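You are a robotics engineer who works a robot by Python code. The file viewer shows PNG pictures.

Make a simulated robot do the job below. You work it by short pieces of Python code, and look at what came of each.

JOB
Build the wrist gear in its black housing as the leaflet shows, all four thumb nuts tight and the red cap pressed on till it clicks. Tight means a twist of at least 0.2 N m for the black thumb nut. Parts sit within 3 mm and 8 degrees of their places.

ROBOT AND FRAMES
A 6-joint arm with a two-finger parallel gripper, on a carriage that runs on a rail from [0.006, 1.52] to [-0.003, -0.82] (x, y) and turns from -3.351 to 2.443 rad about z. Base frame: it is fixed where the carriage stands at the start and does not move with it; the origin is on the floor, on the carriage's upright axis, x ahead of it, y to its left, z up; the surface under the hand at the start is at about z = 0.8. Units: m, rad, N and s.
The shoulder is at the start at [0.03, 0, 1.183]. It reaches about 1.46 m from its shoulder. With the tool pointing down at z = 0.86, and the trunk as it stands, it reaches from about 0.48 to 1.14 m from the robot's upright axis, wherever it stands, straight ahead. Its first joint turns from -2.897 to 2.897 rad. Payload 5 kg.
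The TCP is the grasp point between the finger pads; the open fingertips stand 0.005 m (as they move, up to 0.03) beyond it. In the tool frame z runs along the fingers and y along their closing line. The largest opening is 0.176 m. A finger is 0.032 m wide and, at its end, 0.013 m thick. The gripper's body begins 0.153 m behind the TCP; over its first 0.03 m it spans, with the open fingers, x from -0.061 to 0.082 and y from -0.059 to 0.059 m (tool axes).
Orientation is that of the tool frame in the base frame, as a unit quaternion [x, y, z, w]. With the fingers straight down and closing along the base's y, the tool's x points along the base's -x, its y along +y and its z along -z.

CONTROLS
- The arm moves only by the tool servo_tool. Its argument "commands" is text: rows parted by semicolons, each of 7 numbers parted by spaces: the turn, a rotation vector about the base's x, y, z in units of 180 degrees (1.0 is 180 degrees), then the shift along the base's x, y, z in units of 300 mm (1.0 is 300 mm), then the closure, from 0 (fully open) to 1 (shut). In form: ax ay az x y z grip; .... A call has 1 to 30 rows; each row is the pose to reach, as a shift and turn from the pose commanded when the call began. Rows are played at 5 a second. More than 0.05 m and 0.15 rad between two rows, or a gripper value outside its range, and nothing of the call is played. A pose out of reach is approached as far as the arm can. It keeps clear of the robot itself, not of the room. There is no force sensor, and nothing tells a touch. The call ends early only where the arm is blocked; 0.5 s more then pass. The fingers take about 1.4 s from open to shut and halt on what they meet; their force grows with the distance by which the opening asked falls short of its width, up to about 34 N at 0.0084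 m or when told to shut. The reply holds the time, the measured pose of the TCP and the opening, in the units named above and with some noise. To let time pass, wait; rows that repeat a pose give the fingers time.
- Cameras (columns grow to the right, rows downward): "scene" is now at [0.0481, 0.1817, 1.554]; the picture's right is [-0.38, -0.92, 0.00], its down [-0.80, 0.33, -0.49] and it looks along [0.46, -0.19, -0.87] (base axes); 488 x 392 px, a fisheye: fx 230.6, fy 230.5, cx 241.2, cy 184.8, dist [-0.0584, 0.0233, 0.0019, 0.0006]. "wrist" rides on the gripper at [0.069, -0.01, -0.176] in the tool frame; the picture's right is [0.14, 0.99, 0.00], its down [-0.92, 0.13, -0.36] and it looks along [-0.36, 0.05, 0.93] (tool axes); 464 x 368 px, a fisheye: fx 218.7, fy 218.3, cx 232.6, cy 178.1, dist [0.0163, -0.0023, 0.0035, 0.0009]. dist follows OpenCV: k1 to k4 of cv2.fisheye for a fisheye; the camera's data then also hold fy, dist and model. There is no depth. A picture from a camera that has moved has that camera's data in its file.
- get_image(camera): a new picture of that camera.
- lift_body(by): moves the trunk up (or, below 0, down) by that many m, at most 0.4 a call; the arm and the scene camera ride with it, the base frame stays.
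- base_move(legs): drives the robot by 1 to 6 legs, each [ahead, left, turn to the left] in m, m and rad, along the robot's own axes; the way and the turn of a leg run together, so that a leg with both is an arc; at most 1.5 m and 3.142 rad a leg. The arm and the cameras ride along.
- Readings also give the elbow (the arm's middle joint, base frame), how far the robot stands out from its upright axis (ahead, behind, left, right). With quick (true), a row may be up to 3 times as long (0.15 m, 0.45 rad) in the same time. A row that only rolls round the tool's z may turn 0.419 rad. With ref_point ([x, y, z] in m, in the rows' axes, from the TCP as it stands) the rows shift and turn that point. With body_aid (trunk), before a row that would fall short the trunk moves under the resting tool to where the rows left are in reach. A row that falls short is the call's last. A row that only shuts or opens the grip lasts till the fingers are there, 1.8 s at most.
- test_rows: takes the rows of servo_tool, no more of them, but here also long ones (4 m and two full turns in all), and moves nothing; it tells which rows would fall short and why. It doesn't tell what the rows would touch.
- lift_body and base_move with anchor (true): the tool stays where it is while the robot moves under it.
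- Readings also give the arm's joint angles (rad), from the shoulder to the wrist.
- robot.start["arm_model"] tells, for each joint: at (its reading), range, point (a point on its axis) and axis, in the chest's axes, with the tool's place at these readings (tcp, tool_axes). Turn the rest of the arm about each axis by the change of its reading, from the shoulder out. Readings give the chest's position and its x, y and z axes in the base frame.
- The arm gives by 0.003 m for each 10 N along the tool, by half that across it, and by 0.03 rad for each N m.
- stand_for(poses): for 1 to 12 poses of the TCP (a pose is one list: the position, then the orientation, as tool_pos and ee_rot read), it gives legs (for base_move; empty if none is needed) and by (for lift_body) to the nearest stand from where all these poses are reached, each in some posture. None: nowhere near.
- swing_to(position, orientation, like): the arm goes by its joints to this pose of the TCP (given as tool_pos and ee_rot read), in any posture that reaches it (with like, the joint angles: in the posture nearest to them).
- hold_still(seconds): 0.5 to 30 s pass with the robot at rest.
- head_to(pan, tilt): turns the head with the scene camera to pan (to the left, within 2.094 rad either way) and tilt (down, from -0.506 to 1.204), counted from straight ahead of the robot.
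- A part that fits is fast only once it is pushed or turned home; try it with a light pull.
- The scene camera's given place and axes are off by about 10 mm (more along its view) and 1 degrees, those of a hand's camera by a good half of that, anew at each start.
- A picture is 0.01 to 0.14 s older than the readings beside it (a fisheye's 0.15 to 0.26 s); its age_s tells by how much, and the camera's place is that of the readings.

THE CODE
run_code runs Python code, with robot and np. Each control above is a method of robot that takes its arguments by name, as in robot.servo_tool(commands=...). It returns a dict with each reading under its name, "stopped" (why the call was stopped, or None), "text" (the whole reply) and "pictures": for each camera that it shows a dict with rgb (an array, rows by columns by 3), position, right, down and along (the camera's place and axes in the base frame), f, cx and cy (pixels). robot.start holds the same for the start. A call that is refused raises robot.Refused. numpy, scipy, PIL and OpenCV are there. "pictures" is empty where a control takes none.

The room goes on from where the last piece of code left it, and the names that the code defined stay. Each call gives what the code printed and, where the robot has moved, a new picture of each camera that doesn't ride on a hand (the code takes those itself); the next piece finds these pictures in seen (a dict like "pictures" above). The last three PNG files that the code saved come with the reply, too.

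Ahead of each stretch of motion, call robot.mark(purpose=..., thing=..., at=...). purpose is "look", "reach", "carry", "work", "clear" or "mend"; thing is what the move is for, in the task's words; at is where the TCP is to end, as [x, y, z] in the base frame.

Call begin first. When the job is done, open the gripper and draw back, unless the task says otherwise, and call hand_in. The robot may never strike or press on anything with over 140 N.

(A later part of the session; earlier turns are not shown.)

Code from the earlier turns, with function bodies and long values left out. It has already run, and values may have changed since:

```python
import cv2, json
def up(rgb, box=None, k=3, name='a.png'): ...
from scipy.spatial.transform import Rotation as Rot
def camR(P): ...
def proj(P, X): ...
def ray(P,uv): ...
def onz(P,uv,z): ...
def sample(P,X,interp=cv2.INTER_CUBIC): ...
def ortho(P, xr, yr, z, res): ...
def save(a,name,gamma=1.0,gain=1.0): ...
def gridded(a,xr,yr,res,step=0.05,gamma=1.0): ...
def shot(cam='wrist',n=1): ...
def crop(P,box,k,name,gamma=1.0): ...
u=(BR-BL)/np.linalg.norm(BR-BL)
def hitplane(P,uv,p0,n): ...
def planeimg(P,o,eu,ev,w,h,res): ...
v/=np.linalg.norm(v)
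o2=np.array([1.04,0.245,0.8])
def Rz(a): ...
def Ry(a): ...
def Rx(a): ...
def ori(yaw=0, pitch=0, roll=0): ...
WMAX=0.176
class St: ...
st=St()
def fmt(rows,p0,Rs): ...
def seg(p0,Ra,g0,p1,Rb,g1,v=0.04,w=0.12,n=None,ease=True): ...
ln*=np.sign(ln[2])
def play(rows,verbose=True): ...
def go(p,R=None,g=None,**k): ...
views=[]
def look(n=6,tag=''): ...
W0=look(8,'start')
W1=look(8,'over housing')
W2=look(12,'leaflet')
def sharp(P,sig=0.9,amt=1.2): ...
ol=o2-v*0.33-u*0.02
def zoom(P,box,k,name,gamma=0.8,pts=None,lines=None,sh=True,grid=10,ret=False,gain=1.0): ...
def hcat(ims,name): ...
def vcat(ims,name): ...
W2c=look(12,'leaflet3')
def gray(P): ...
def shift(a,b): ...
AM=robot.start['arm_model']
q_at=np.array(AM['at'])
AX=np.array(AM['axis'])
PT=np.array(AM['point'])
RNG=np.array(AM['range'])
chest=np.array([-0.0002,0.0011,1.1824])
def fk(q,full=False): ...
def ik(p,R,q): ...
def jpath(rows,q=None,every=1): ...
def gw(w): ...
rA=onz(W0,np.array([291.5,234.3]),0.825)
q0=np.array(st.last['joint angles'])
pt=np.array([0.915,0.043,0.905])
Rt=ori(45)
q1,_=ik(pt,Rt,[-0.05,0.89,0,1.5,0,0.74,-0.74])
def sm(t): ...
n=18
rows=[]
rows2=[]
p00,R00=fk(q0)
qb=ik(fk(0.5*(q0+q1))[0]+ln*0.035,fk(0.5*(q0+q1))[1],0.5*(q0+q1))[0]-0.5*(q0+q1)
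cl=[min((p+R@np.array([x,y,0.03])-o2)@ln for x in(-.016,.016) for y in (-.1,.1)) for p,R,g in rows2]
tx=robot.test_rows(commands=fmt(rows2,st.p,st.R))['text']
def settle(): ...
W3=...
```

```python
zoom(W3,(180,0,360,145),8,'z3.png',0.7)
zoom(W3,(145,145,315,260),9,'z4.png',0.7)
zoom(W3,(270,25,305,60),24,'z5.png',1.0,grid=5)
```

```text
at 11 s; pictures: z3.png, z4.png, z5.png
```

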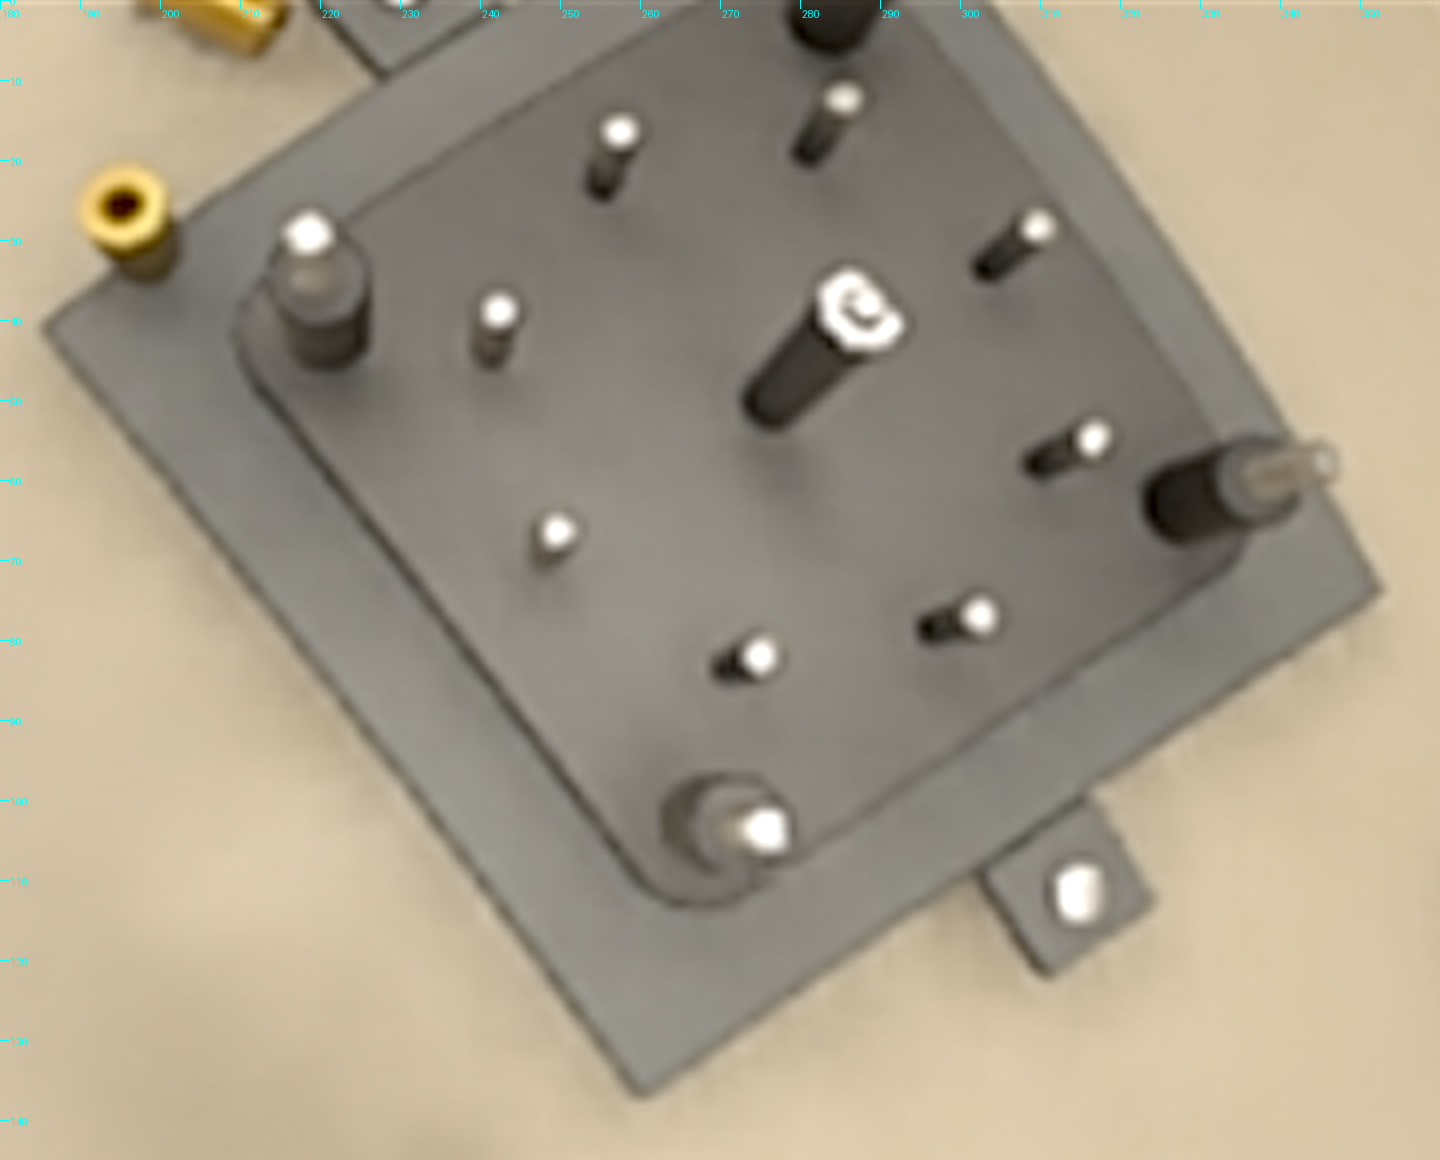

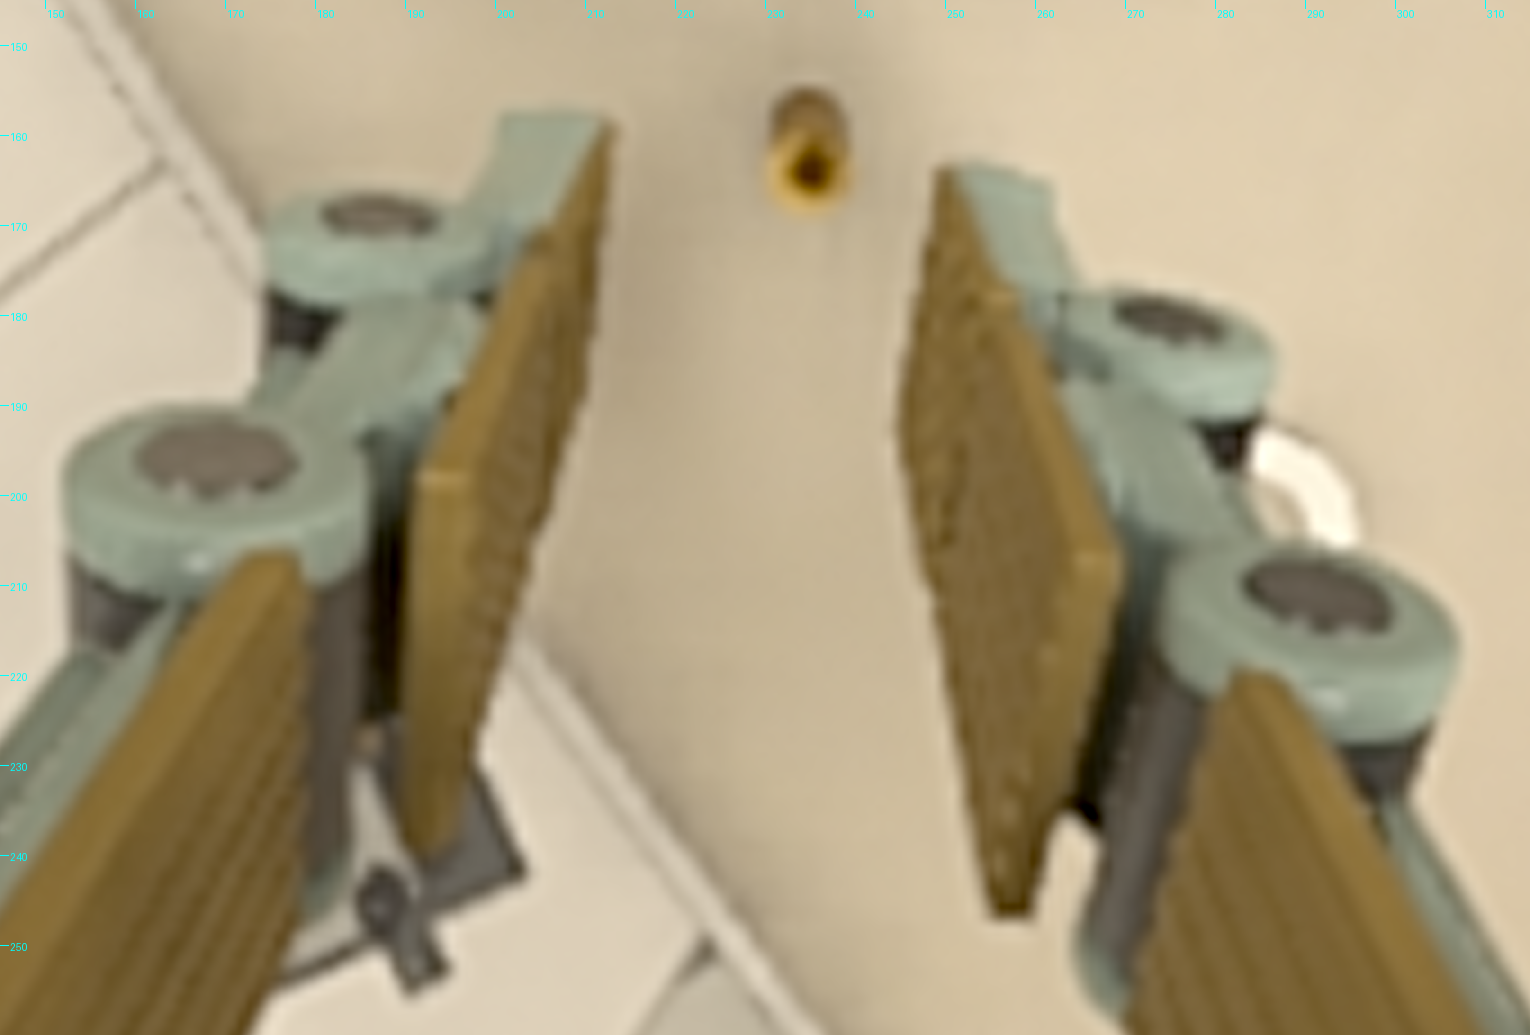

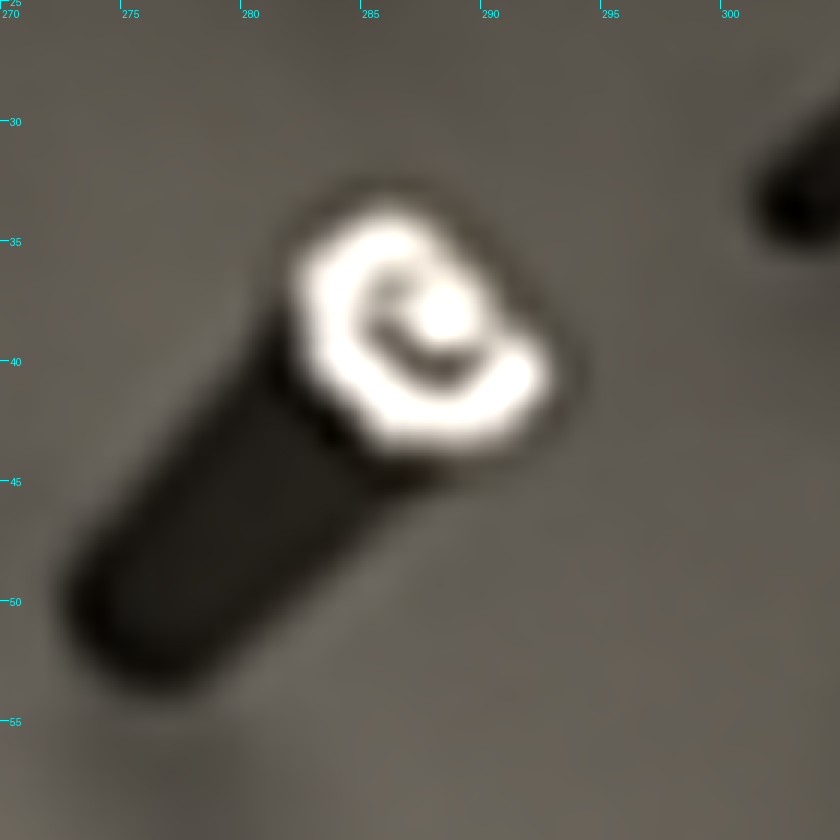

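```python
from scipy.optimize import least_squares
good=[W0,W2c,W3]
M0p=np.mean([P['meas'][1].T@(P['position']-P['meas'][0]) for P in good+[W1,W2]],0)
def orth(R): U,_,Vt=np.linalg.svd(R); return U@Vt
M0R=orth(np.mean([P['meas'][1].T@camR(P) for P in good+[W1,W2]],0))
print(M0p,M0R.T)
def toolpose(P):
    G=P.get('given',P); R=orth(camR(G))@M0R.T
    return np.array(G['position'])-R@M0p,R
def blob(P,uv,sign=1,rad=3.0,ch=None):
    g=gray(P) if ch is None else np.asarray(P['rgb'],np.float32)[...,ch]
    g=cv2.GaussianBlur(g,(0,0),0.6)*sign; uv=np.array(uv,float)
    for _ in range(8):
        d=np.arange(-rad,rad+.01,0.25); X,Y=np.meshgrid(d,d); m=np.hypot(X,Y)<=rad
        a=cv2.remap(g,(X+uv[0]).astype(np.float32),(Y+uv[1]).astype(np.float32),cv2.INTER_CUBIC)
        ring=np.median(a[m&(np.hypot(X,Y)>rad-0.6)]); wgt=np.clip(a-(ring+0.4*(a[m].max()-ring)),0,None)*m
        uv=uv+np.array([(wgt*X).sum(),(wgt*Y).sum()])/wgt.sum()
    return uv
f0=lambda x,y:(105+x/7,85+y/7); f1=lambda x,y:(45+x/6,5+y/6); f3=lambda x,y:(180+x/8,y/8)
obs=[] # (name, view, uv, sigma)
VW={'0':W0,'1':W1,'2':W2c,'3':W3}
pins={'p180':[(1199,607),(1205,474),(1037,227)],'p225':[(1097,635),(1076,505),(844,99)],'p270':[(1041,720),(1009,617),(620,131)],'p315':[(1062,809),(1042,740),(498,310)],
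'p0':[(1146,852),(1152,805),(557,531)],'p45':[(1241,828),(1277,775),(760,656)],'p90':[(1300,752),(1346,667),(980,615)],'p135':[(1285,660),(1316,543),(1093,438)]}
for nme,l in pins.items():
    for vk,f,c in zip('013',(f0,f1,f3),l): obs.append((nme,vk,blob(VW[vk],f(*c),1,2.5),0.25))
for nme,l in {'scrL':[(1410,725),(1500,692),(1078,893)],'scrR':[(880,655),(840,592),None]}.items():
    for vk,f,c in zip('013',(f0,f1,f3),l):
        if c: obs.append((nme,vk,blob(VW[vk],f(*c),1,4.5),0.3))
for nme,l in {'rB':[(897,856),(849,823),(122,204)],'rC':[(1037,264),(1003,111),None],'n1':[(882,307),(834,182),None],'n2':[(717,212),(663,104),None],'n3':[(329,112),(306,74),None],'rA':[(1308,1047),(1396,1116),(438,1312)]}.items():
    for vk,f,c in zip('013',(f0,f1,f3),l):
        if c: obs.append((nme,vk,blob(VW[vk],f(*c),-1,2.5,0),0.3))
for nme,l in {'cFL':[(1316,920),(1402,952),(641,1100)],'cNL':[(1429,499),(1502,409),(1385,590)],'cFR':[(897,873),(858,875),(40,327)],'cNR':[(953,425),(926,316),None]}.items():
    for vk,f,c in zip('013',(f0,f1,f3),l):
        if c: obs.append((nme,vk,np.array(f(*c)),0.5))
# leaflet patches
res=0.0005; LI={k:cv2.cvtColor(planeimg(P,ol,u,v,0.47,0.35,res),cv2.COLOR_RGB2GRAY) for k,P in VW.items()}
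def fmask(P):
    m=np.zeros((368,464),np.uint8); cv2.circle(m,(232,178),235,1,-1); m[300:]=0; m[:3]=0; m[:,:3]=0; m[:,-3:]=0
    if P['meas'][2]>0.1:
        cv2.fillPoly(m,[np.array([(140,150),(140,192),(90,245),(100,310),(0,310),(0,268),(40,268),(30,190),(80,162)])],0)
        cv2.fillPoly(m,[np.array([(320,176),(310,212),(355,275),(340,320),(464,320),(464,300),(405,290),(418,235),(375,196)])],0)
    else:
        cv2.fillPoly(m,[np.array([(215,155),(213,200),(200,245),(180,255),(150,320),(80,310),(150,210),(150,190),(175,162)])],0)
        cv2.fillPoly(m,[np.array([(245,160),(240,200),(252,250),(290,330),(355,330),(310,215),(290,175)])],0)
    return m
LM={}
for k,P in VW.items():
    Q=dict(P); Q['rgb']=fmask(P).astype(np.float32); LM[k]=planeimg(Q,ol,u,v,0.47,0.35,res)>0.9
ref=LI['2']; cs=cv2.goodFeaturesToTrack(cv2.GaussianBlur(ref,(0,0),4),120,0.03,30,blockSize=21).reshape(-1,2).astype(int)
h=26; sr=26; nl=0
def hp(a,s): return cv2.GaussianBlur(a,(0,0),s)-cv2.GaussianBlur(a,(0,0),14)
for ci,(cx,cy) in enumerate(cs):
    if not(70<cx<860 and 70<cy<630) or not LM['2'][cy-h:cy+h+1,cx-h:cx+h+1].all(): continue
    got=[]
    for k in '013':
        T=hp(ref,3.5 if k=='0' else 2.5)[cy-h:cy+h+1,cx-h:cx+h+1]; I=hp(LI[k],1.5)[cy-h-sr:cy+h+sr+1,cx-h-sr:cx+h+sr+1]
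        if I.shape!=(2*(h+sr)+1,)*2: continue
        c=cv2.matchTemplate(I,T,cv2.TM_CCOEFF_NORMED); _,mx,_,(x,y)=cv2.minMaxLoc(c)
        if mx<0.9 or x in(0,2*sr) or y in(0,2*sr): continue
        X,Y=cx+x-sr,cy+y-sr
        if not LM[k][Y-h:Y+h+1,X-h:X+h+1].all(): continue
        dx=0.5*(c[y,x-1]-c[y,x+1])/(c[y,x-1]-2*c[y,x]+c[y,x+1]); dy=0.5*(c[y-1,x]-c[y+1,x])/(c[y-1,x]-2*c[y,x]+c[y+1,x])
        got.append((k,proj(VW[k],ol+u*(X+dx)*res+v*(Y+dy)*res)))
    if got:
        nl+=1; obs.append(('L%d'%ci,'2',proj(W2c,ol+u*cx*res+v*cy*res),0.25))
        for k,uv in got: obs.append(('L%d'%ci,k,uv,0.25))
from collections import Counter
print(nl,Counter(o[1] for o in obs))
```

```text
[ 0.06956997 -0.01000145 -0.17611297] [[ 0.1377149   0.99046988  0.00200428]
 [-0.92322861  0.12909804 -0.36191521]
 [-0.35872487  0.04799071  0.93220886]]
44 Counter({'1': 57, '0': 48, '2': 44, '3': 43})
at 11 s; pictures: none, as the robot has not moved
```

```python
def camfrom(P,tp,tR,m,intr=None):
    Q={k:P[k] for k in P}; Q['given']=P.get('given',P)
    R=tR@Rot.from_rotvec(m[3:6]).as_matrix()@M0R
    Q['position']=tp+tR@(M0p+m[:3]); Q['right'],Q['down'],Q['along']=R.T
    if intr is not None:
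        G=Q['given']; Q['f']=G['f']*(1+intr[0]); Q['fy']=G['fy']*(1+intr[0]); Q['cx']=G['cx']+intr[1]; Q['cy']=G['cy']+intr[2]
    return Q
def tri(Ps,uvs):
    A=np.zeros((3,3)); b=np.zeros(3)
    for P,uv in zip(Ps,uvs):
        d=ray(P,np.array(uv,float)); M=np.eye(3)-np.outer(d,d); A+=M; b+=M@P['position']
    return np.linalg.solve(A,b)
# finger points: name -> list of (side, width, uv)
fing={'tipP':[(-1,.1759,(135.2,156.3)),(1,.1759,(323.6,181))],'tipM':[(-1,.1759,(136.2,188.0)),(1,.1759,(315.3,210.5))],
'midM':[(-1,.1759,(82,242.5)),(1,.1759,(359.5,274))],'disM':[(-1,.1759,(116.0,206.8)),(1,.1759,(332,233.2))],
'pivD':[(-1,.1759,(93.5,168)),(1,.1759,(362.7,203.2))],'pivP':[(-1,.1759,(49.2,195.3)),(1,.1759,(399.7,238.1))]}
f4=lambda x,y:(145+x/9,145+y/9)
fing['tipP']+=[(-1,.0351,f4(615,120)),(1,.0351,f4(936,167))]
fing['tipM']+=[(1,.0351,f4(894,428))]
fing['midM']+=[(1,.0351,f4(990,918))]
fing['pivD']+=[(-1,.0351,f4(380,216)),(1,.0351,f4(1169,319))]
fing['pivP']+=[(-1,.0351,f4(216,456)),(1,.0351,f4(1319,594))]
def BA(obs,VW,free=('1',),usef=True,si=(0.002,0.3,0.3),sp=(0.0002,0.0004),verbose=True):
    names=sorted({o[0] for o in obs}); vk=sorted(VW); fn=sorted(fing)
    TP={k:toolpose(VW[k]) for k in vk}
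    X0=np.array([tri([VW[o[1]] for o in obs if o[0]==nm],[o[2] for o in obs if o[0]==nm]) for nm in names])
    F0=np.array([{'tipP':(.014,0,.005),'tipM':(-.014,0,.005),'midM':(-.014,0,-.08),'disM':(-.014,0,-.03),'pivD':(.017,.017,-.035),'pivP':(.017,.017,-.085)}[k] for k in fn])
    ix={nm:i for i,nm in enumerate(names)}
    byv={k:(np.array([ix[o[0]] for o in obs if o[1]==k]),np.array([o[2] for o in obs if o[1]==k]),np.array([o[3] for o in obs if o[1]==k])) for k in vk}
    nv=len(vk); nf=len(fn)
    def unpack(x): return x[:6],x[6:9],x[9:9+6*nv].reshape(nv,6),x[9+6*nv],x[10+6*nv:10+6*nv+3*nf].reshape(nf,3),x[10+6*nv+3*nf:].reshape(-1,3)
    def cams(x):
        m,intr,dv,_,_,_=unpack(x)
        return {k:camfrom(VW[k],TP[k][0]+dv[i,:3],Rot.from_rotvec(dv[i,3:]).as_matrix()@TP[k][1],m,intr) for i,k in enumerate(vk)}
    def fun(x,det=False):
        m,intr,dv,dz,F,X=unpack(x); C=cams(x); r=[]; D={}
        for i,k in enumerate(vk):
            I,uv,sg=byv[k]; e=proj(C[k],X[I])-uv; D[k]=e; r.append((e/sg[:,None]).ravel())
            r.append(dv[i]/(np.array([.01]*3+[.03]*3) if k in free else np.array([sp[0]]*3+[sp[1]]*3)))
        r.append(m/np.array([.006]*3+[.012]*3)); r.append(intr/np.array(si))
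        Ct=camfrom(W0,np.zeros(3),np.eye(3),m,intr); ef=[]
        for j,k in enumerate(fn):
            for sd,wd,uv in fing[k]:
                ef.append(proj(Ct,np.array([F[j,0],sd*(wd/2+F[j,1]),F[j,2]+(dz if wd<0.1 else 0)]))-uv)
        D['f']=np.array(ef); r.append(np.ravel(ef)/(0.4 if usef else 40))
        jP,jM=fn.index('tipP'),fn.index('tipM')
        r.append(np.array([(F[jP,0]+F[jM,0])/0.0005,(F[jP,2]-F[jM,2])/0.0003,F[jP,1]/0.0005,F[jM,1]/0.0005,F[fn.index('midM'),1]/0.002]))
        r.append(((F-F0)/0.02).ravel())
        return D if det else np.concatenate(r)
    x0=np.r_[np.zeros(9+6*nv),0.02,F0.ravel(),X0.ravel()]
    s=least_squares(fun,x0,loss='soft_l1',x_scale='jac',max_nfev=40)
    m,intr,dv,dz,F,X=unpack(s.x); cov=np.linalg.pinv(s.jac.T@s.jac); sd=np.sqrt(np.diag(cov))
    if verbose:
        print('m mm',np.round(m[:3]*1e3,2),'+-',np.round(sd[:3]*1e3,2),'deg',np.round(np.degrees(m[3:]),3),'+-',np.round(np.degrees(sd[3:6]),3),'intr',np.round(intr,4))
        for i,k in enumerate(vk): print(k,np.round(dv[i,:3]*1e3,2),np.round(np.degrees(dv[i,3:]),3))
        print({k:round(float(np.sqrt((e**2).mean())),3) for k,e in fun(s.x,True).items()})
        print('dz',dz,{k:np.round(F[j]*1e3,1) for j,k in enumerate(fn)})
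    return m,intr,cams(s.x),dict(zip(names,X))
for usef in (False,True):
    m,intr,C,XP=BA(obs,VW,usef=usef)
    print({k:np.round(x*1e3,1) for k,x in XP.items() if k[0]!='L'})
```

```text
m mm [ 3.99  4.29 -4.29] +- [1.29 2.7  3.32] deg [-0.057  0.674 -0.242] +- [0.114 0.147 0.144] intr [-0.0016 -0.0368  0.0498]
0 [0.02 0.04 0.04] [ 0.002 -0.002  0.003]
1 [-4.46 -1.03  0.91] [-0.283  0.272  0.098]
2 [-0.03  0.04  0.07] [ 0.003  0.002 -0.006]
3 [ 0.02 -0.08 -0.13] [0.    0.001 0.003]
{'0': 0.903, '1': 0.794, '2': 0.045, '3': 0.197, 'f': 3.473}
dz 0.01898264363804561 {'disM': array([-15.9,   1.6, -32.2]), 'midM': array([-15.3,   0.1, -84.8]), 'pivD': array([ 15.8,  18.4, -36.8]), 'pivP': array([ 15.9,  18.8, -88.3]), 'tipM': array([-14.8,   0. ,   4.3]), 'tipP': array([14.8,  0. ,  4.3])}
{'cFL': array([865.9,  45.9, 809. ]), 'cFR': array([ 865.6, -111.7,  811. ]), 'cNL': array([707. ,  46. , 809.3]), 'cNR': array([ 707. , -112.7,  807.6]), 'n1': array([ 672.6, -140.8,  819.2]), 'n2': array([ 650.3, -193.2,  819.4]), 'n3': array([ 631.2, -316.7,  819.6]), 'p0': array([828.7, -33.1, 846.1]), 'p135': array([757. ,  -3.4, 846.7]), 'p180': array([744.3, -32.9, 845.7]), 'p225': array([757. , -62.6, 846.4]), 'p270': array([786.9, -74.9, 847.2]), 'p315': array([816.3, -62.7, 846.8]), 'p45': array([816.1,  -3.3, 845. ]), 'p90': array([786.9,   8.8, 847.1]), 'rA': array([910.4,  51.2, 824.8]), 'rB': array([ 845.5, -111.4,  833.5]), 'rC': array([651.8, -97.7, 827.3]), 'scrL': array([797.8,  48.1, 855.3]), 'scrR': array([ 786.3, -125.4,  810.1])}
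m mm [ 4.73  2.36 -2.1 ] +- [0.42 0.23 0.85] deg [-0.109  0.616 -0.126] +- [0.084 0.087 0.043] intr [-0.0023 -0.0569  0.0195]
0 [0.   0.06 0.05] [ 0.003 -0.002  0.006]
1 [-3.55 -0.9   0.99] [-0.268  0.295  0.11 ]
2 [-0.03 -0.02  0.05] [ 0.001  0.002 -0.008]
3 [ 0.03 -0.03 -0.11] [-0.     0.     0.006]
{'0': 0.903, '1': 0.796, '2': 0.049, '3': 0.195, 'f': 0.251}
dz 0.024979987326854334 {'disM': array([-14.3,   0.5, -39.7]), 'midM': array([-15.3,   2.6, -88. ]), 'pivD': array([ 16.7,  17.8, -41.4]), 'pivP': array([ 16.3,  19.2, -90.7]), 'tipM': array([-15.8,   0.1,   2.2]), 'tipP': array([15.8,  0.1,  2.2])}
{'cFL': array([866.9,  44.7, 806. ]), 'cFR': array([ 866.2, -113.5,  807.8]), 'cNL': array([707.3,  45.1, 806.4]), 'cNR': array([ 707. , -114.2,  804.4]), 'n1': array([ 672.4, -142.3,  816. ]), 'n2': array([ 650. , -194.9,  816.1]), 'n3': array([ 630.6, -318.7,  816.4]), 'p0': array([829.4, -34.6, 843. ]), 'p135': array([757.4,  -4.6, 843.6]), 'p180': array([744.6, -34.3, 842.7]), 'p225': array([757.3, -64.1, 843.4]), 'p270': array([787.2, -76.5, 844.1]), 'p315': array([816.9, -64.3, 843.7]), 'p45': array([816.7,  -4.7, 842. ]), 'p90': array([787.4,   7.5, 844.1]), 'rA': array([911.5,  49.9, 821.8]), 'rB': array([ 846.1, -113.2,  830.3]), 'rC': array([651.7, -99.1, 824.2]), 'scrL': array([798.4,  47. , 852.3]), 'scrR': array([ 786.6, -127.2,  806.9])}
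at 11 s; pictures: none, as the robot has not moved
```

```python
for o in obs:
    e=proj(C[o[1]],XP[o[0]])-o[2]
    if np.linalg.norm(e)>0.6: print(o[0],o[1],np.round(o[2],1),np.round(e,2))
obs=[o for o in obs if o[0] not in('scrL',)]
m,intr,C,XP=BA(obs,VW)
print({k:np.round(x*1e3,1) for k,x in XP.items() if k[0]!='L'})
PP=np.array([XP['p%d'%a] for a in range(0,360,45)]); Hc=PP.mean(0); print(Hc, np.hypot(*(PP-Hc)[:,:2].T), np.degrees(np.arctan2((PP-Hc)[:,1],(PP-Hc)[:,0])))
def circ(c,r,n=40,R=np.eye(3)): 
    a=np.linspace(0,2*np.pi,n); return np.array(c)+np.stack([r*np.cos(a),r*np.sin(a),0*a],1)@R.T
def cal(P): 
    tp,tR=toolpose(P); return camfrom(P,tp,tR,m,intr)
L=[]
Q=cal(W3)
for a in range(0,360,45):
    c=Hc+0.042*np.array([np.cos(np.radians(a)),np.sin(np.radians(a)),0])
    L+= [proj(Q,circ(c,0.002)),proj(Q,circ([c[0],c[1],0.814],0.002))]
for sx in(-1,1):
    for sy in(-1,1):
        for z,rr in((0.814,.006),(0.845,.006),(0.865,.0025)): L.append(proj(Q,circ([Hc[0]+sx*.047,Hc[1]+sy*.047,z],rr)))
for z in (0.814,0.865): L.append(proj(Q,circ([Hc[0],Hc[1],z],0.005)))
zoom(Q,(180,0,360,145),8,'z3.png',0.7,lines=L)
```

```text
scrL 0 [314.3 201.5] [-7.63 -0.66]
scrL 1 [295.  120.5] [-0.26  8.44]
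scrL 3 [314.6 111.6] [1.67 0.13]
rB 0 [235.5 203.7] [-2.41  3.32]
cFR 0 [233.1 209.7] [-1.37  0.1 ]
m mm [ 4.69  2.33 -2.17] +- [0.42 0.24 0.85] deg [-0.119  0.612 -0.127] +- [0.084 0.089 0.043] intr [-0.0023 -0.0587  0.0631]
0 [0.01 0.06 0.06] [ 0.004 -0.002  0.005]
1 [-3.61 -0.9   1.05] [-0.268  0.3    0.113]
2 [-0.03 -0.02  0.06] [ 0.001  0.002 -0.007]
3 [ 0.03 -0.04 -0.14] [-0.    -0.001  0.006]
{'0': 0.457, '1': 0.093, '2': 0.048, '3': 0.073, 'f': 0.25}
dz 0.024973093521218338 {'disM': array([-14.2,   0.5, -39.9]), 'midM': array([-15.3,   2.6, -88.1]), 'pivD': array([ 16.7,  17.8, -41.5]), 'pivP': array([ 16.3,  19.2, -90.8]), 'tipM': array([-15.8,   0.1,   2.1]), 'tipP': array([15.7,  0.1,  2.1])}
{'cFL': array([866.9,  44.7, 806. ]), 'cFR': array([ 866.2, -113.5,  807.9]), 'cNL': array([707.3,  45.1, 806.4]), 'cNR': array([ 707. , -114.2,  804.7]), 'n1': array([ 672.4, -142.3,  816.3]), 'n2': array([ 650. , -194.8,  816.4]), 'n3': array([ 630.6, -318.6,  816.6]), 'p0': array([829.4, -34.6, 843.1]), 'p135': array([757.3,  -4.6, 843.7]), 'p180': array([744.6, -34.3, 842.8]), 'p225': array([757.3, -64.1, 843.4]), 'p270': array([787.2, -76.5, 844.2]), 'p315': array([816.8, -64.3, 843.8]), 'p45': array([816.7,  -4.6, 842. ]), 'p90': array([787.4,   7.6, 844.1]), 'rA': array([911.5,  49.9, 821.9]), 'rB': array([ 846. , -113.3,  830.3]), 'rC': array([651.6, -99.1, 824.5]), 'scrR': array([ 786.5, -127.1,  807.1])}
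[ 0.78707186 -0.03443735  0.8433813 ] [0.04228747 0.04199939 0.04200167 0.04211359 0.04251376 0.04208091
 0.04206929 0.04217729] [-1.74295311e-01  4.52008443e+01  8.96154506e+01  1.34911713e+02
  1.79802470e+02 -1.35123286e+02 -8.98091249e+01 -4.51168799e+01]
at 11 s; pictures: z3.png
```

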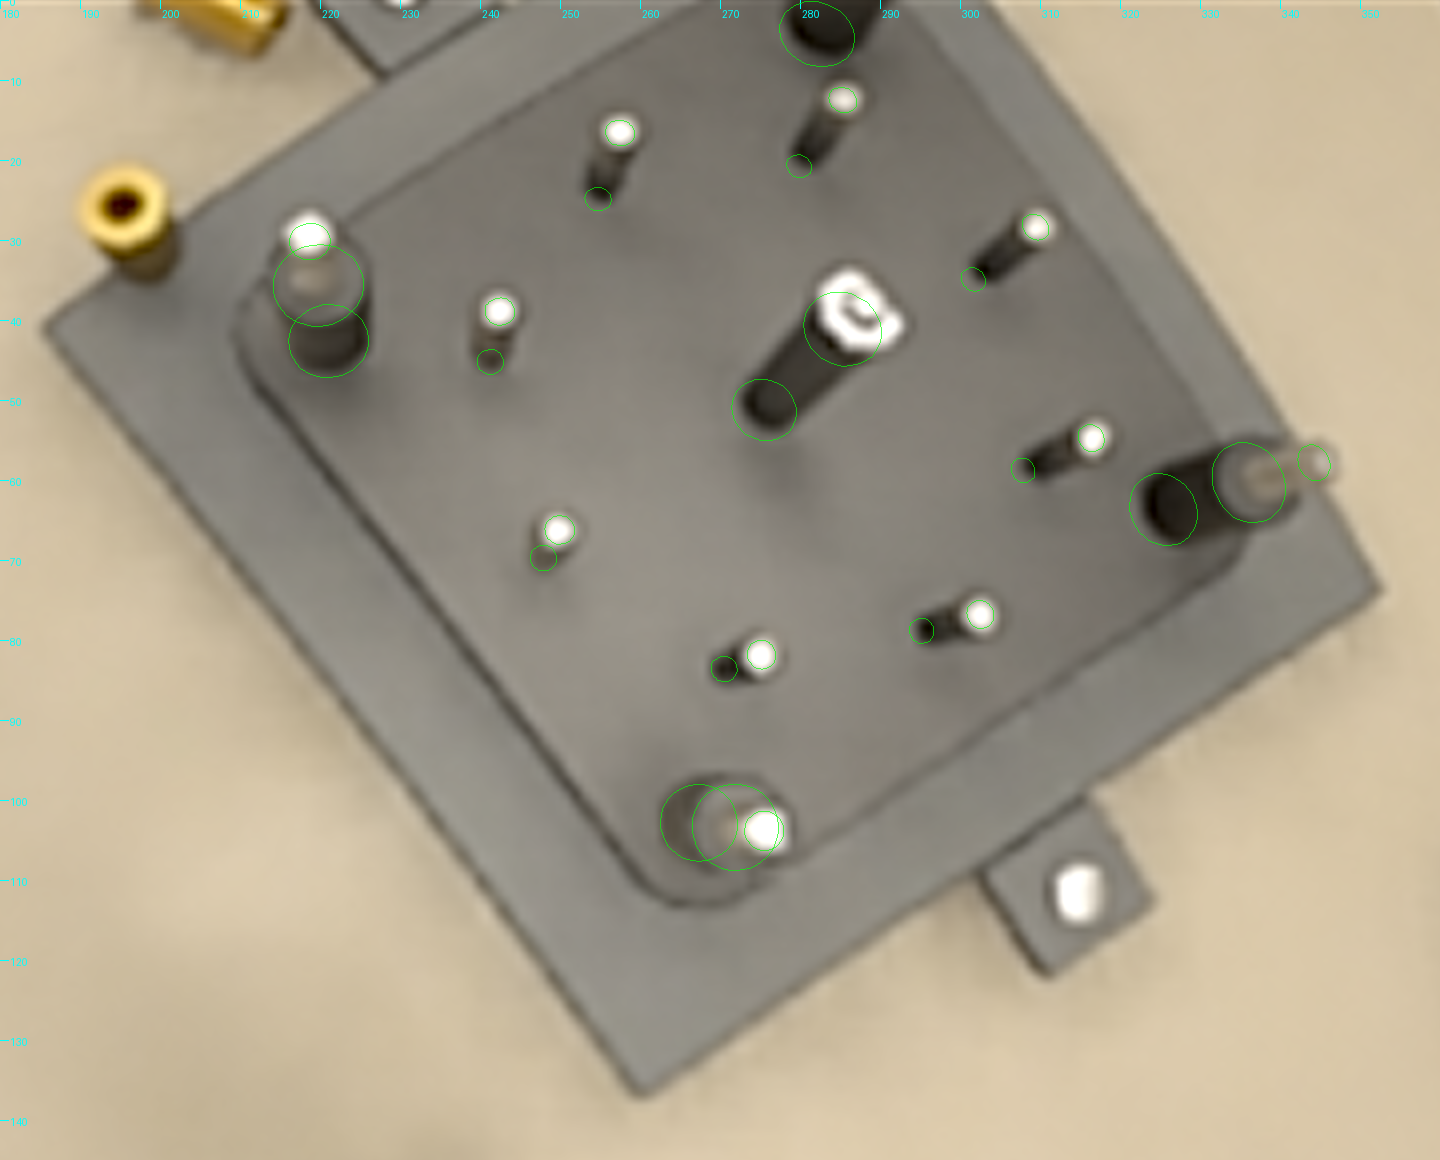

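```python
obs=[o for o in obs if (o[0],o[1]) not in(('rB','0'),('cFR','0'),('rA','0'))]
obs=[(o[0],o[1],o[2],0.1 if o[0][0] in 'Lp' else o[3]) for o in obs]
m,intr,C,XP=BA(obs,VW,sp=(0.0001,0.0002))
PP=np.array([XP['p%d'%a] for a in range(0,360,45)]); Hc=PP.mean(0); print(Hc,XP['rA'],XP['rB'],XP['rC'])
def pose():
    return toolpose(robot.get_image(camera='wrist')['pictures']['wrist'])
def perr(tag=''):
    p,R=pose(); e=p-st.p; er=np.degrees(Rot.from_matrix(R@st.R.T).as_rotvec())
    print(tag,'true',np.round(p*1e3,2),'err',np.round(e*1e3,2),'rot',np.round(er,2),'w',st.last['grip_width']); return p,R
perr()
uvA=[o[2] for o in obs if o[0]=='rA' and o[1]=='3'][0]
rA=onz(cal(W3),uvA,0.8235); print(rA)
TIP=0.0267
go([rA[0],rA[1],0.8135+TIP],ori(45),gw(0.024),v=0.025)
settle(); perr(); W4=cal(look(8,'around A'))
zoom(W4,(190,130,270,210),12,'a.png',0.7,lines=[proj(W4,circ(rA,0.0055)),proj(W4,circ([rA[0],rA[1],0.8],0.0055))])
```

```text
m mm [ 1.02  2.15 -0.33] +- [2.67 0.35 2.43] deg [-0.041  0.081 -0.127] +- [0.107 0.362 0.07 ] intr [-0.002  -0.4634  0.2523]
0 [-0.01  0.05  0.03] [ 0.003 -0.     0.002]
1 [-3.32 -1.32  3.4 ] [-0.268  0.463  0.105]
2 [-0.05  0.07  0.03] [-0.002  0.211 -0.011]
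3 [ 1.69 -4.35  2.8 ] [-0.247 -0.075  0.013]
{'0': 0.105, '1': 0.085, '2': 0.076, '3': 0.11, 'f': 0.324}
dz 0.02456881904148323 {'disM': array([-23.6,   4.9, -31.7]), 'midM': array([-19.7,   2.6, -86.9]), 'pivD': array([ 11.9,  17.7, -40.2]), 'pivP': array([ 12. ,  19.1, -89.5]), 'tipM': array([-20.3,  -0.2,   2.3]), 'tipP': array([11. , -0.1,  2.3])}
[ 0.79325139 -0.03500201  0.84516608] [0.91666394 0.04842907 0.82723411] [ 0.85217159 -0.11320428  0.83353537] [ 0.65862842 -0.09931458  0.82612969]
 true [913.87  41.63 906.96] err [-1.13 -1.37  1.96] rot [0.18 0.14 0.03] w 0.0351
[0.91506535 0.05340724 0.8235    ]
t 12.6 pos [0.9153, 0.0522, 0.8401] err mm [ 0.2 -1.2 -0.1] rot err [-0.19  0.17  0.03] w 0.024 stopped None
 true [913.07  54.08 840.34] err [-2.    0.67  0.14] rot [-0.09  0.22 -0.02] w 0.024
at 13 s; pictures: scene, a.png
```

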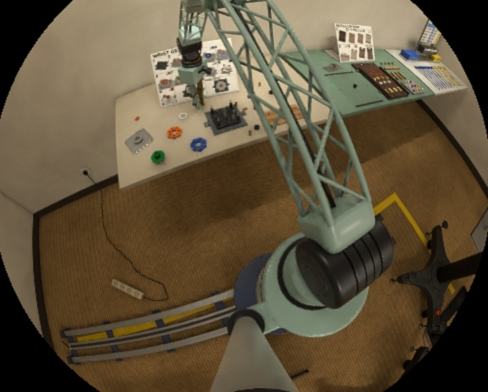

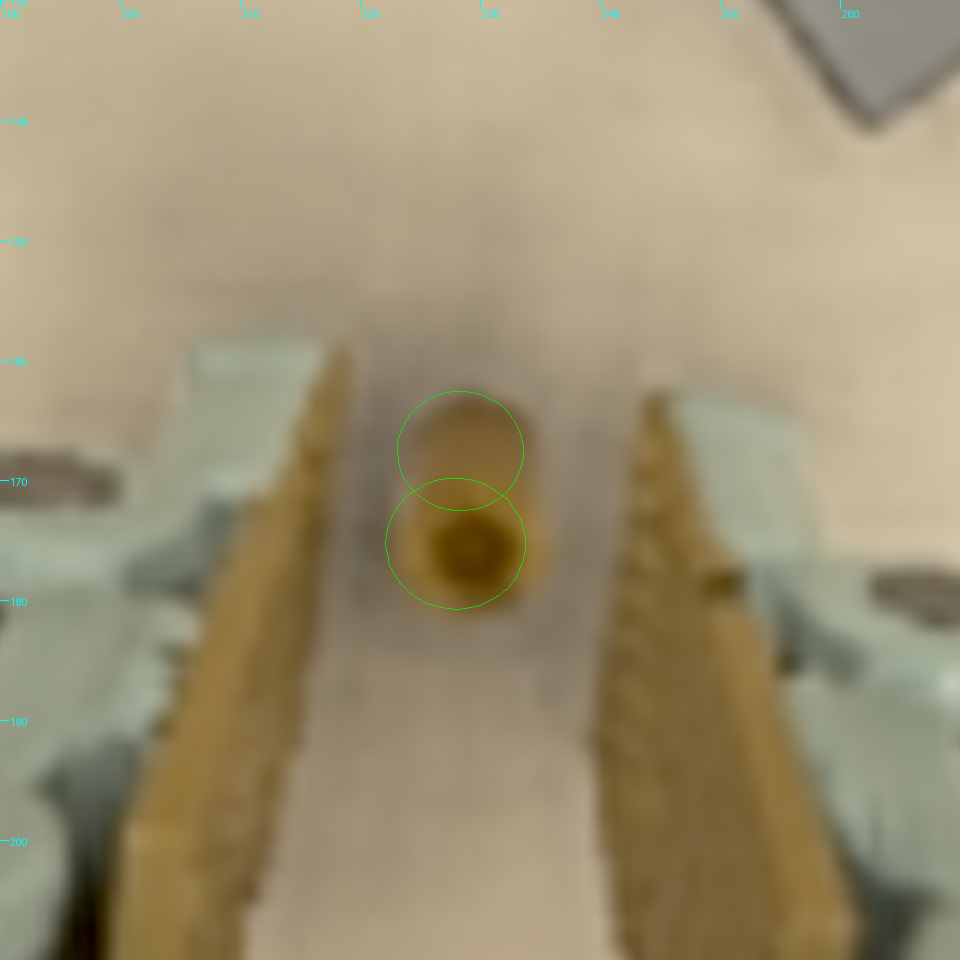

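```python
ref=gray(W4)
for i in range(5):
    settle(); P=shot('wrist',4); p,R=toolpose(P)
    print(st.last['t'],st.last['tool_pos'],st.last['ee_rot'],st.last['joint angles'],'cam',P['position'],P['along'],'tool',np.round(p*1e3,2),np.round(np.degrees(Rot.from_matrix(R@st.R.T).as_rotvec()),2),np.round(shift(ref[5:130,220:380],gray(P)[5:130,220:380])[0],3), np.round(fk(st.last['joint angles'])[0]*1e3,1), st.last['chest position'])
```

```text
13.6 [0.9154, 0.0521, 0.8401] [-0.383, 0.924, -0.002, -0.001] [-0.061, 0.967, 0.0, 1.506, -0.005, 0.67, -0.719] cam [ 0.8717 -0.0019  1.0167] [ 0.2163  0.286  -0.9335] tool [913.17  54.07 840.34] [-0.09  0.22 -0.02] [ 0.051 -0.02 ] [914.9  54.1 839.9] [-0.0002, 0.0011, 1.1824]
14.1 [0.9154, 0.0521, 0.8401] [-0.383, 0.924, -0.001, -0.002] [-0.061, 0.967, 0.0, 1.506, -0.005, 0.67, -0.719] cam [ 0.8717 -0.0019  1.0167] [ 0.2163  0.286  -0.9335] tool [913.17  54.07 840.34] [-0.09  0.22 -0.02] [ 0.057 -0.018] [914.9  54.1 839.9] [-0.0002, 0.0011, 1.1824]
14.6 [0.9154, 0.0521, 0.8401] [-0.383, 0.924, -0.002, -0.001] [-0.061, 0.967, 0.0, 1.506, -0.005, 0.67, -0.719] cam [ 0.8717 -0.0019  1.0167] [ 0.2163  0.286  -0.9335] tool [913.17  54.07 840.34] [-0.09  0.22 -0.02] [ 0.05  -0.028] [914.9  54.1 839.9] [-0.0002, 0.0011, 1.1824]
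15.1 [0.9154, 0.0521, 0.8401] [-0.383, 0.924, -0.002, -0.001] [-0.061, 0.967, 0.0, 1.506, -0.005, 0.67, -0.719] cam [ 0.8717 -0.0019  1.0167] [ 0.2163  0.286  -0.9335] tool [913.17  54.07 840.34] [-0.09  0.22 -0.02] [ 0.057 -0.045] [914.9  54.1 839.9] [-0.0002, 0.0011, 1.1824]
15.6 [0.9154, 0.0521, 0.8401] [-0.383, 0.924, -0.001, -0.002] [-0.061, 0.967, 0.0, 1.506, -0.005, 0.67, -0.719] cam [ 0.8717 -0.0019  1.0167] [ 0.2163  0.286  -0.9335] tool [913.17  54.07 840.34] [-0.09  0.22 -0.02] [ 0.054 -0.03 ] [914.9  54.1 839.9] [-0.0002, 0.0011, 1.1824]
at 16 s; pictures: scene
```

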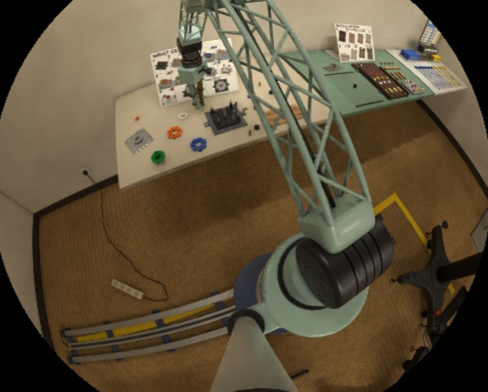

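```python
from scipy.sparse import lil_matrix
import time
def BA(obs,VW,free=('1',),si=(0.001,0.2,0.2),sp=(0.0001,0.0002),verbose=True,X_init=None,m0=None):
    cnt=Counter(o[0] for o in obs); obs=[o for o in obs if cnt[o[0]]>1 and o[1] in VW]
    names=sorted({o[0] for o in obs}); vk=sorted(VW); fn=sorted(fing)
    TP={k:toolpose(VW[k]) for k in vk}; m0=np.array([.0047,.0023,-.002,-.002,.0107,-.0022]) if m0 is None else m0
    C0={k:camfrom(VW[k],*TP[k],m0) for k in vk}
    X0=np.array([tri([C0[o[1]] for o in obs if o[0]==nm],[o[2] for o in obs if o[0]==nm]) for nm in names])
    F0=np.array([{'tipP':(.016,0,.003),'tipM':(-.016,0,.003),'midM':(-.015,0.002,-.088),'disM':(-.015,0,-.04),'pivD':(.017,.018,-.041),'pivP':(.017,.019,-.09)}[k] for k in fn])
    ix={nm:i for i,nm in enumerate(names)}
    byv={k:(np.array([ix[o[0]] for o in obs if o[1]==k]),np.array([o[2] for o in obs if o[1]==k]),np.array([o[3] for o in obs if o[1]==k])) for k in vk}
    nv=len(vk); nf=len(fn); ng=10+6*nv+3*nf
    def unpack(x): return x[:6],x[6:9],x[9:9+6*nv].reshape(nv,6),x[9+6*nv],x[10+6*nv:ng].reshape(nf,3),x[ng:].reshape(-1,3)
    def cams(x):
        m,intr,dv,_,_,_=unpack(x)
        return {k:camfrom(VW[k],TP[k][0]+dv[i,:3],Rot.from_rotvec(dv[i,3:]).as_matrix()@TP[k][1],m,intr) for i,k in enumerate(vk)}
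    Wt={k:np.ones(len(byv[k][0])) for k in vk}
    def fun(x,det=False):
        m,intr,dv,dz,F,X=unpack(x); C=cams(x); r=[]; D={}
        for i,k in enumerate(vk):
            I,uv,sg=byv[k]; e=proj(C[k],X[I])-uv; D[k]=e; r.append((e*(Wt[k]/sg)[:,None]).ravel())
        for i,k in enumerate(vk): r.append(dv[i]/(np.array([.01]*3+[.03]*3) if k in free else np.array([sp[0]]*3+[sp[1]]*3)))
        r.append(m/np.array([.006]*3+[.012]*3)); r.append(intr/np.array(si))
        Ct=camfrom(W0,np.zeros(3),np.eye(3),m,intr); pts=[]; uvs=[]
        for j,k in enumerate(fn):
            for sd,wd,uv in fing[k]: pts.append([F[j,0],sd*(wd/2+F[j,1]),F[j,2]+(dz if wd<0.1 else 0)]); uvs.append(uv)
        ef=proj(Ct,np.array(pts))-np.array(uvs); D['f']=ef; r.append(np.ravel(ef)/0.35)
        jP,jM=fn.index('tipP'),fn.index('tipM')
        r.append(np.array([(F[jP,0]+F[jM,0])/0.0005,(F[jP,2]-F[jM,2])/0.0003,F[jP,1]/0.0004,F[jM,1]/0.0004,F[fn.index('midM'),1]/0.004]))
        r.append(((F-F0)/0.02).ravel())
        return D if det else np.concatenate(r)
    x=np.r_[m0,np.zeros(3+6*nv),0.025,F0.ravel(),X0.ravel()]
    rowpt=np.concatenate([np.repeat(byv[k][0],2) for k in vk])
    for it in range(10):
        r0=fun(x); J=np.zeros((len(r0),len(x)))
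        for j in range(ng):
            d=np.zeros(len(x)); d[j]=1e-6; J[:,j]=(fun(x+d)-r0)/1e-6
        for a in range(3):
            d=np.zeros(len(x)); d[ng+a::3]=1e-6; J[np.arange(len(rowpt)),ng+3*rowpt+a]=((fun(x+d)-r0)/1e-6)[:len(rowpt)]
        H=J.T@J; dx=-np.linalg.solve(H+1e-3*np.eye(len(x)),J.T@r0); x=x+dx
        D=fun(x,True)
        if it>1:
            for k in vk: Wt[k]=1/np.sqrt(1+(np.linalg.norm(D[k],axis=1)/byv[k][2]/2)**2)
    m,intr,dv,dz,F,X=unpack(x); sd=np.sqrt(np.diag(np.linalg.inv(H+1e-3*np.eye(len(x)))))
    if verbose:
        print('m mm',np.round(m[:3]*1e3,2),'+-',np.round(sd[:3]*1e3,2),'deg',np.round(np.degrees(m[3:]),3),'+-',np.round(np.degrees(sd[3:6]),3),'intr',np.round(intr,4),'chi2',round((fun(x)**2).sum(),1))
        for i,k in enumerate(vk): print(k,np.round(dv[i,:3]*1e3,2),np.round(np.degrees(dv[i,3:]),3),'+-',np.round(sd[9+6*i:12+6*i]*1e3,2),'n',len(D[k]),'med',np.round(np.median(np.linalg.norm(D[k],axis=1)),3))
        print('f',np.sqrt((D['f']**2).mean()),'dz',dz,{k:np.round(F[j]*1e3,1) for j,k in enumerate(fn)})
    return m.copy(),intr.copy(),cams(x),dict(zip(names,X))
m,intr,C,XP=BA(obs,VW)
LP=np.array([x for k,x in XP.items() if k[0]=='L']); Lc=LP.mean(0); Ln=np.linalg.svd(LP-Lc)[2][2]; Ln*=np.sign(Ln[2]); print(Ln,np.std((LP-Lc)@Ln))
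Lu=np.cross([0,0,1],Ln); Lu/=np.linalg.norm(Lu); Lv=np.cross(Ln,Lu)
Cref=C['2']
def leafobs(Q,key,th=0.9):
    out=[]; fm=fmask(Q); d=np.arange(-52,53)*0.0005
    for nm,X in XP.items():
        if nm[0]!='L': continue
        uvr=[o[2] for o in obs if o[0]==nm and o[1]=='2']
        if not uvr: continue
        X=hitplane(Cref,uvr[0],X,Ln)
        G=X+d[None,:,None]*Lu+d[:,None,None]*Lv; uv=proj(Q,G[26:-26,26:-26])
        if uv.min()<2 or uv[...,0].max()>461 or uv[...,1].max()>365 or not fm[uv[...,1].astype(int),uv[...,0].astype(int)].all(): continue
        T=hp(cv2.cvtColor(sample(Cref,G),cv2.COLOR_RGB2GRAY),2.0)[26:-26,26:-26]; I=hp(cv2.cvtColor(sample(Q,G),cv2.COLOR_RGB2GRAY),1.5)[10:-10,10:-10]
        c=cv2.matchTemplate(I,T,cv2.TM_CCOEFF_NORMED); _,mx,_,(x,y)=cv2.minMaxLoc(c)
        if mx<th or x in(0,32) or y in(0,32): continue
        dx=0.5*(c[y,x-1]-c[y,x+1])/(c[y,x-1]-2*c[y,x]+c[y,x+1]); dy=0.5*(c[y-1,x]-c[y+1,x])/(c[y-1,x]-2*c[y,x]+c[y+1,x])
        out.append((nm,key,proj(Q,X+Lu*(x-16+dx)*0.0005+Lv*(y-16+dy)*0.0005),0.12))
    return out
def pinobs(Q,key,names=None,rad=3.2):
    out=[]; fm=fmask(Q)
    for nm in names or ['p%d'%a for a in range(0,360,45)]:
        uv=proj(Q,XP[nm])
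        if not(5<uv[0]<458 and 5<uv[1]<360) or not fm[int(uv[1]),int(uv[0])]: continue
        b=blob(Q,uv,1,rad)
        if np.linalg.norm(b-uv)<3: out.append((nm,key,b,0.12))
    return out
W4=cal(views[-1]); o4=leafobs(W4,'4')+pinobs(W4,'4'); print(len(o4),[(o[0],np.round(o[2]-proj(W4,XP[o[0]]),2)) for o in o4])
VW['4']=views[-1]; obs+=o4
m,intr,C,XP=BA(obs,VW,free=('1','4'))
zoom(W4,(0,0,464,368),3,'w3.png',grid=20,pts=[o[2] for o in o4])
```

```text
m mm [ 4.59  2.27 -2.37] +- [0.21 0.14 0.37] deg [-0.127  0.613 -0.135] +- [0.049 0.05  0.024] intr [-0.0022 -0.1031  0.0946] chi2 123.4
0 [0.02 0.05 0.06] [ 0.003 -0.004  0.004] +- [0.1 0.1 0.1] n 44 med 0.092
1 [-3.43 -0.87  1.12] [-0.27   0.353  0.111] +- [0.33 0.17 0.33] n 56 med 0.073
2 [-0.03  0.01  0.07] [ 0.003  0.003 -0.008] +- [0.1  0.09 0.1 ] n 44 med 0.042
3 [ 0.01 -0.06 -0.13] [-0.001  0.001  0.006] +- [0.1  0.09 0.09] n 42 med 0.047
f 0.24960814201928566 dz 0.024902602462331624 {'disM': array([-13.8,  -0.1, -40.8]), 'midM': array([-15.4,   2.6, -88.2]), 'pivD': array([ 16.7,  17.7, -41.7]), 'pivP': array([ 16.2,  19.2, -91. ]), 'tipM': array([-15.9,   0.1,   1.9]), 'tipP': array([15.7,  0.1,  1.9])}
[-0.86458262  0.10277985  0.49186704] 0.0006014510127641576
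20 [('L102', array([2.38, 0.79])), ('L106', array([2.51, 0.28])), ('L111', array([2.3, 0.7])), ('L12', array([1.78, 0.57])), ('L13', array([1.73, 0.57])), ('L19', array([2.05, 0.71])), ('L23', array([1.92, 0.98])), ('L26', array([1.35, 0.13])), ('L61', array([2.19, 0.73])), ('L62', array([2.03, 0.72])), ('L85', array([1.8 , 0.66])), ('L89', array([1.91, 0.51])), ('L91', array([1.81, 0.96])), ('L93', array([2.64, 0.47])), ('L94', array([2.04, 0.86])), ('p0', array([1.77, 1.51])), ('p45', array([1.59, 1.55])), ('p90', array([1.3 , 1.86])), ('p135', array([1.15, 1.85])), ('p315', array([1.92, 1.83]))]
m mm [ 4.63  2.28 -2.33] +- [0.21 0.14 0.37] deg [-0.133  0.623 -0.14 ] +- [0.049 0.049 0.024] intr [-0.0022 -0.0629  0.051 ] chi2 137.4
0 [0.02 0.05 0.06] [ 0.004 -0.004  0.004] +- [0.1 0.1 0.1] n 44 med 0.116
1 [-3.41 -0.93  1.12] [-0.254  0.357  0.113] +- [0.33 0.16 0.32] n 56 med 0.07
2 [-0.03  0.02  0.08] [ 0.002  0.003 -0.009] +- [0.1  0.09 0.09] n 44 med 0.04
3 [ 0.01 -0.07 -0.14] [-0.001  0.001  0.007] +- [0.1  0.09 0.09] n 42 med 0.043
4 [ 0.54 -1.79  1.23] [ 0.1   -0.009  0.033] +- [0.16 0.11 0.19] n 20 med 0.075
f 0.24993048009101634 dz 0.024913444951971286 {'disM': array([-13.8,  -0.1, -40.8]), 'midM': array([-15.4,   2.7, -88.1]), 'pivD': array([ 16.7,  17.7, -41.7]), 'pivP': array([ 16.3,  19.2, -90.9]), 'tipM': array([-15.9,   0.1,   1.9]), 'tipP': array([15.7,  0.1,  2. ])}
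at 16 s; pictures: w3.png
```

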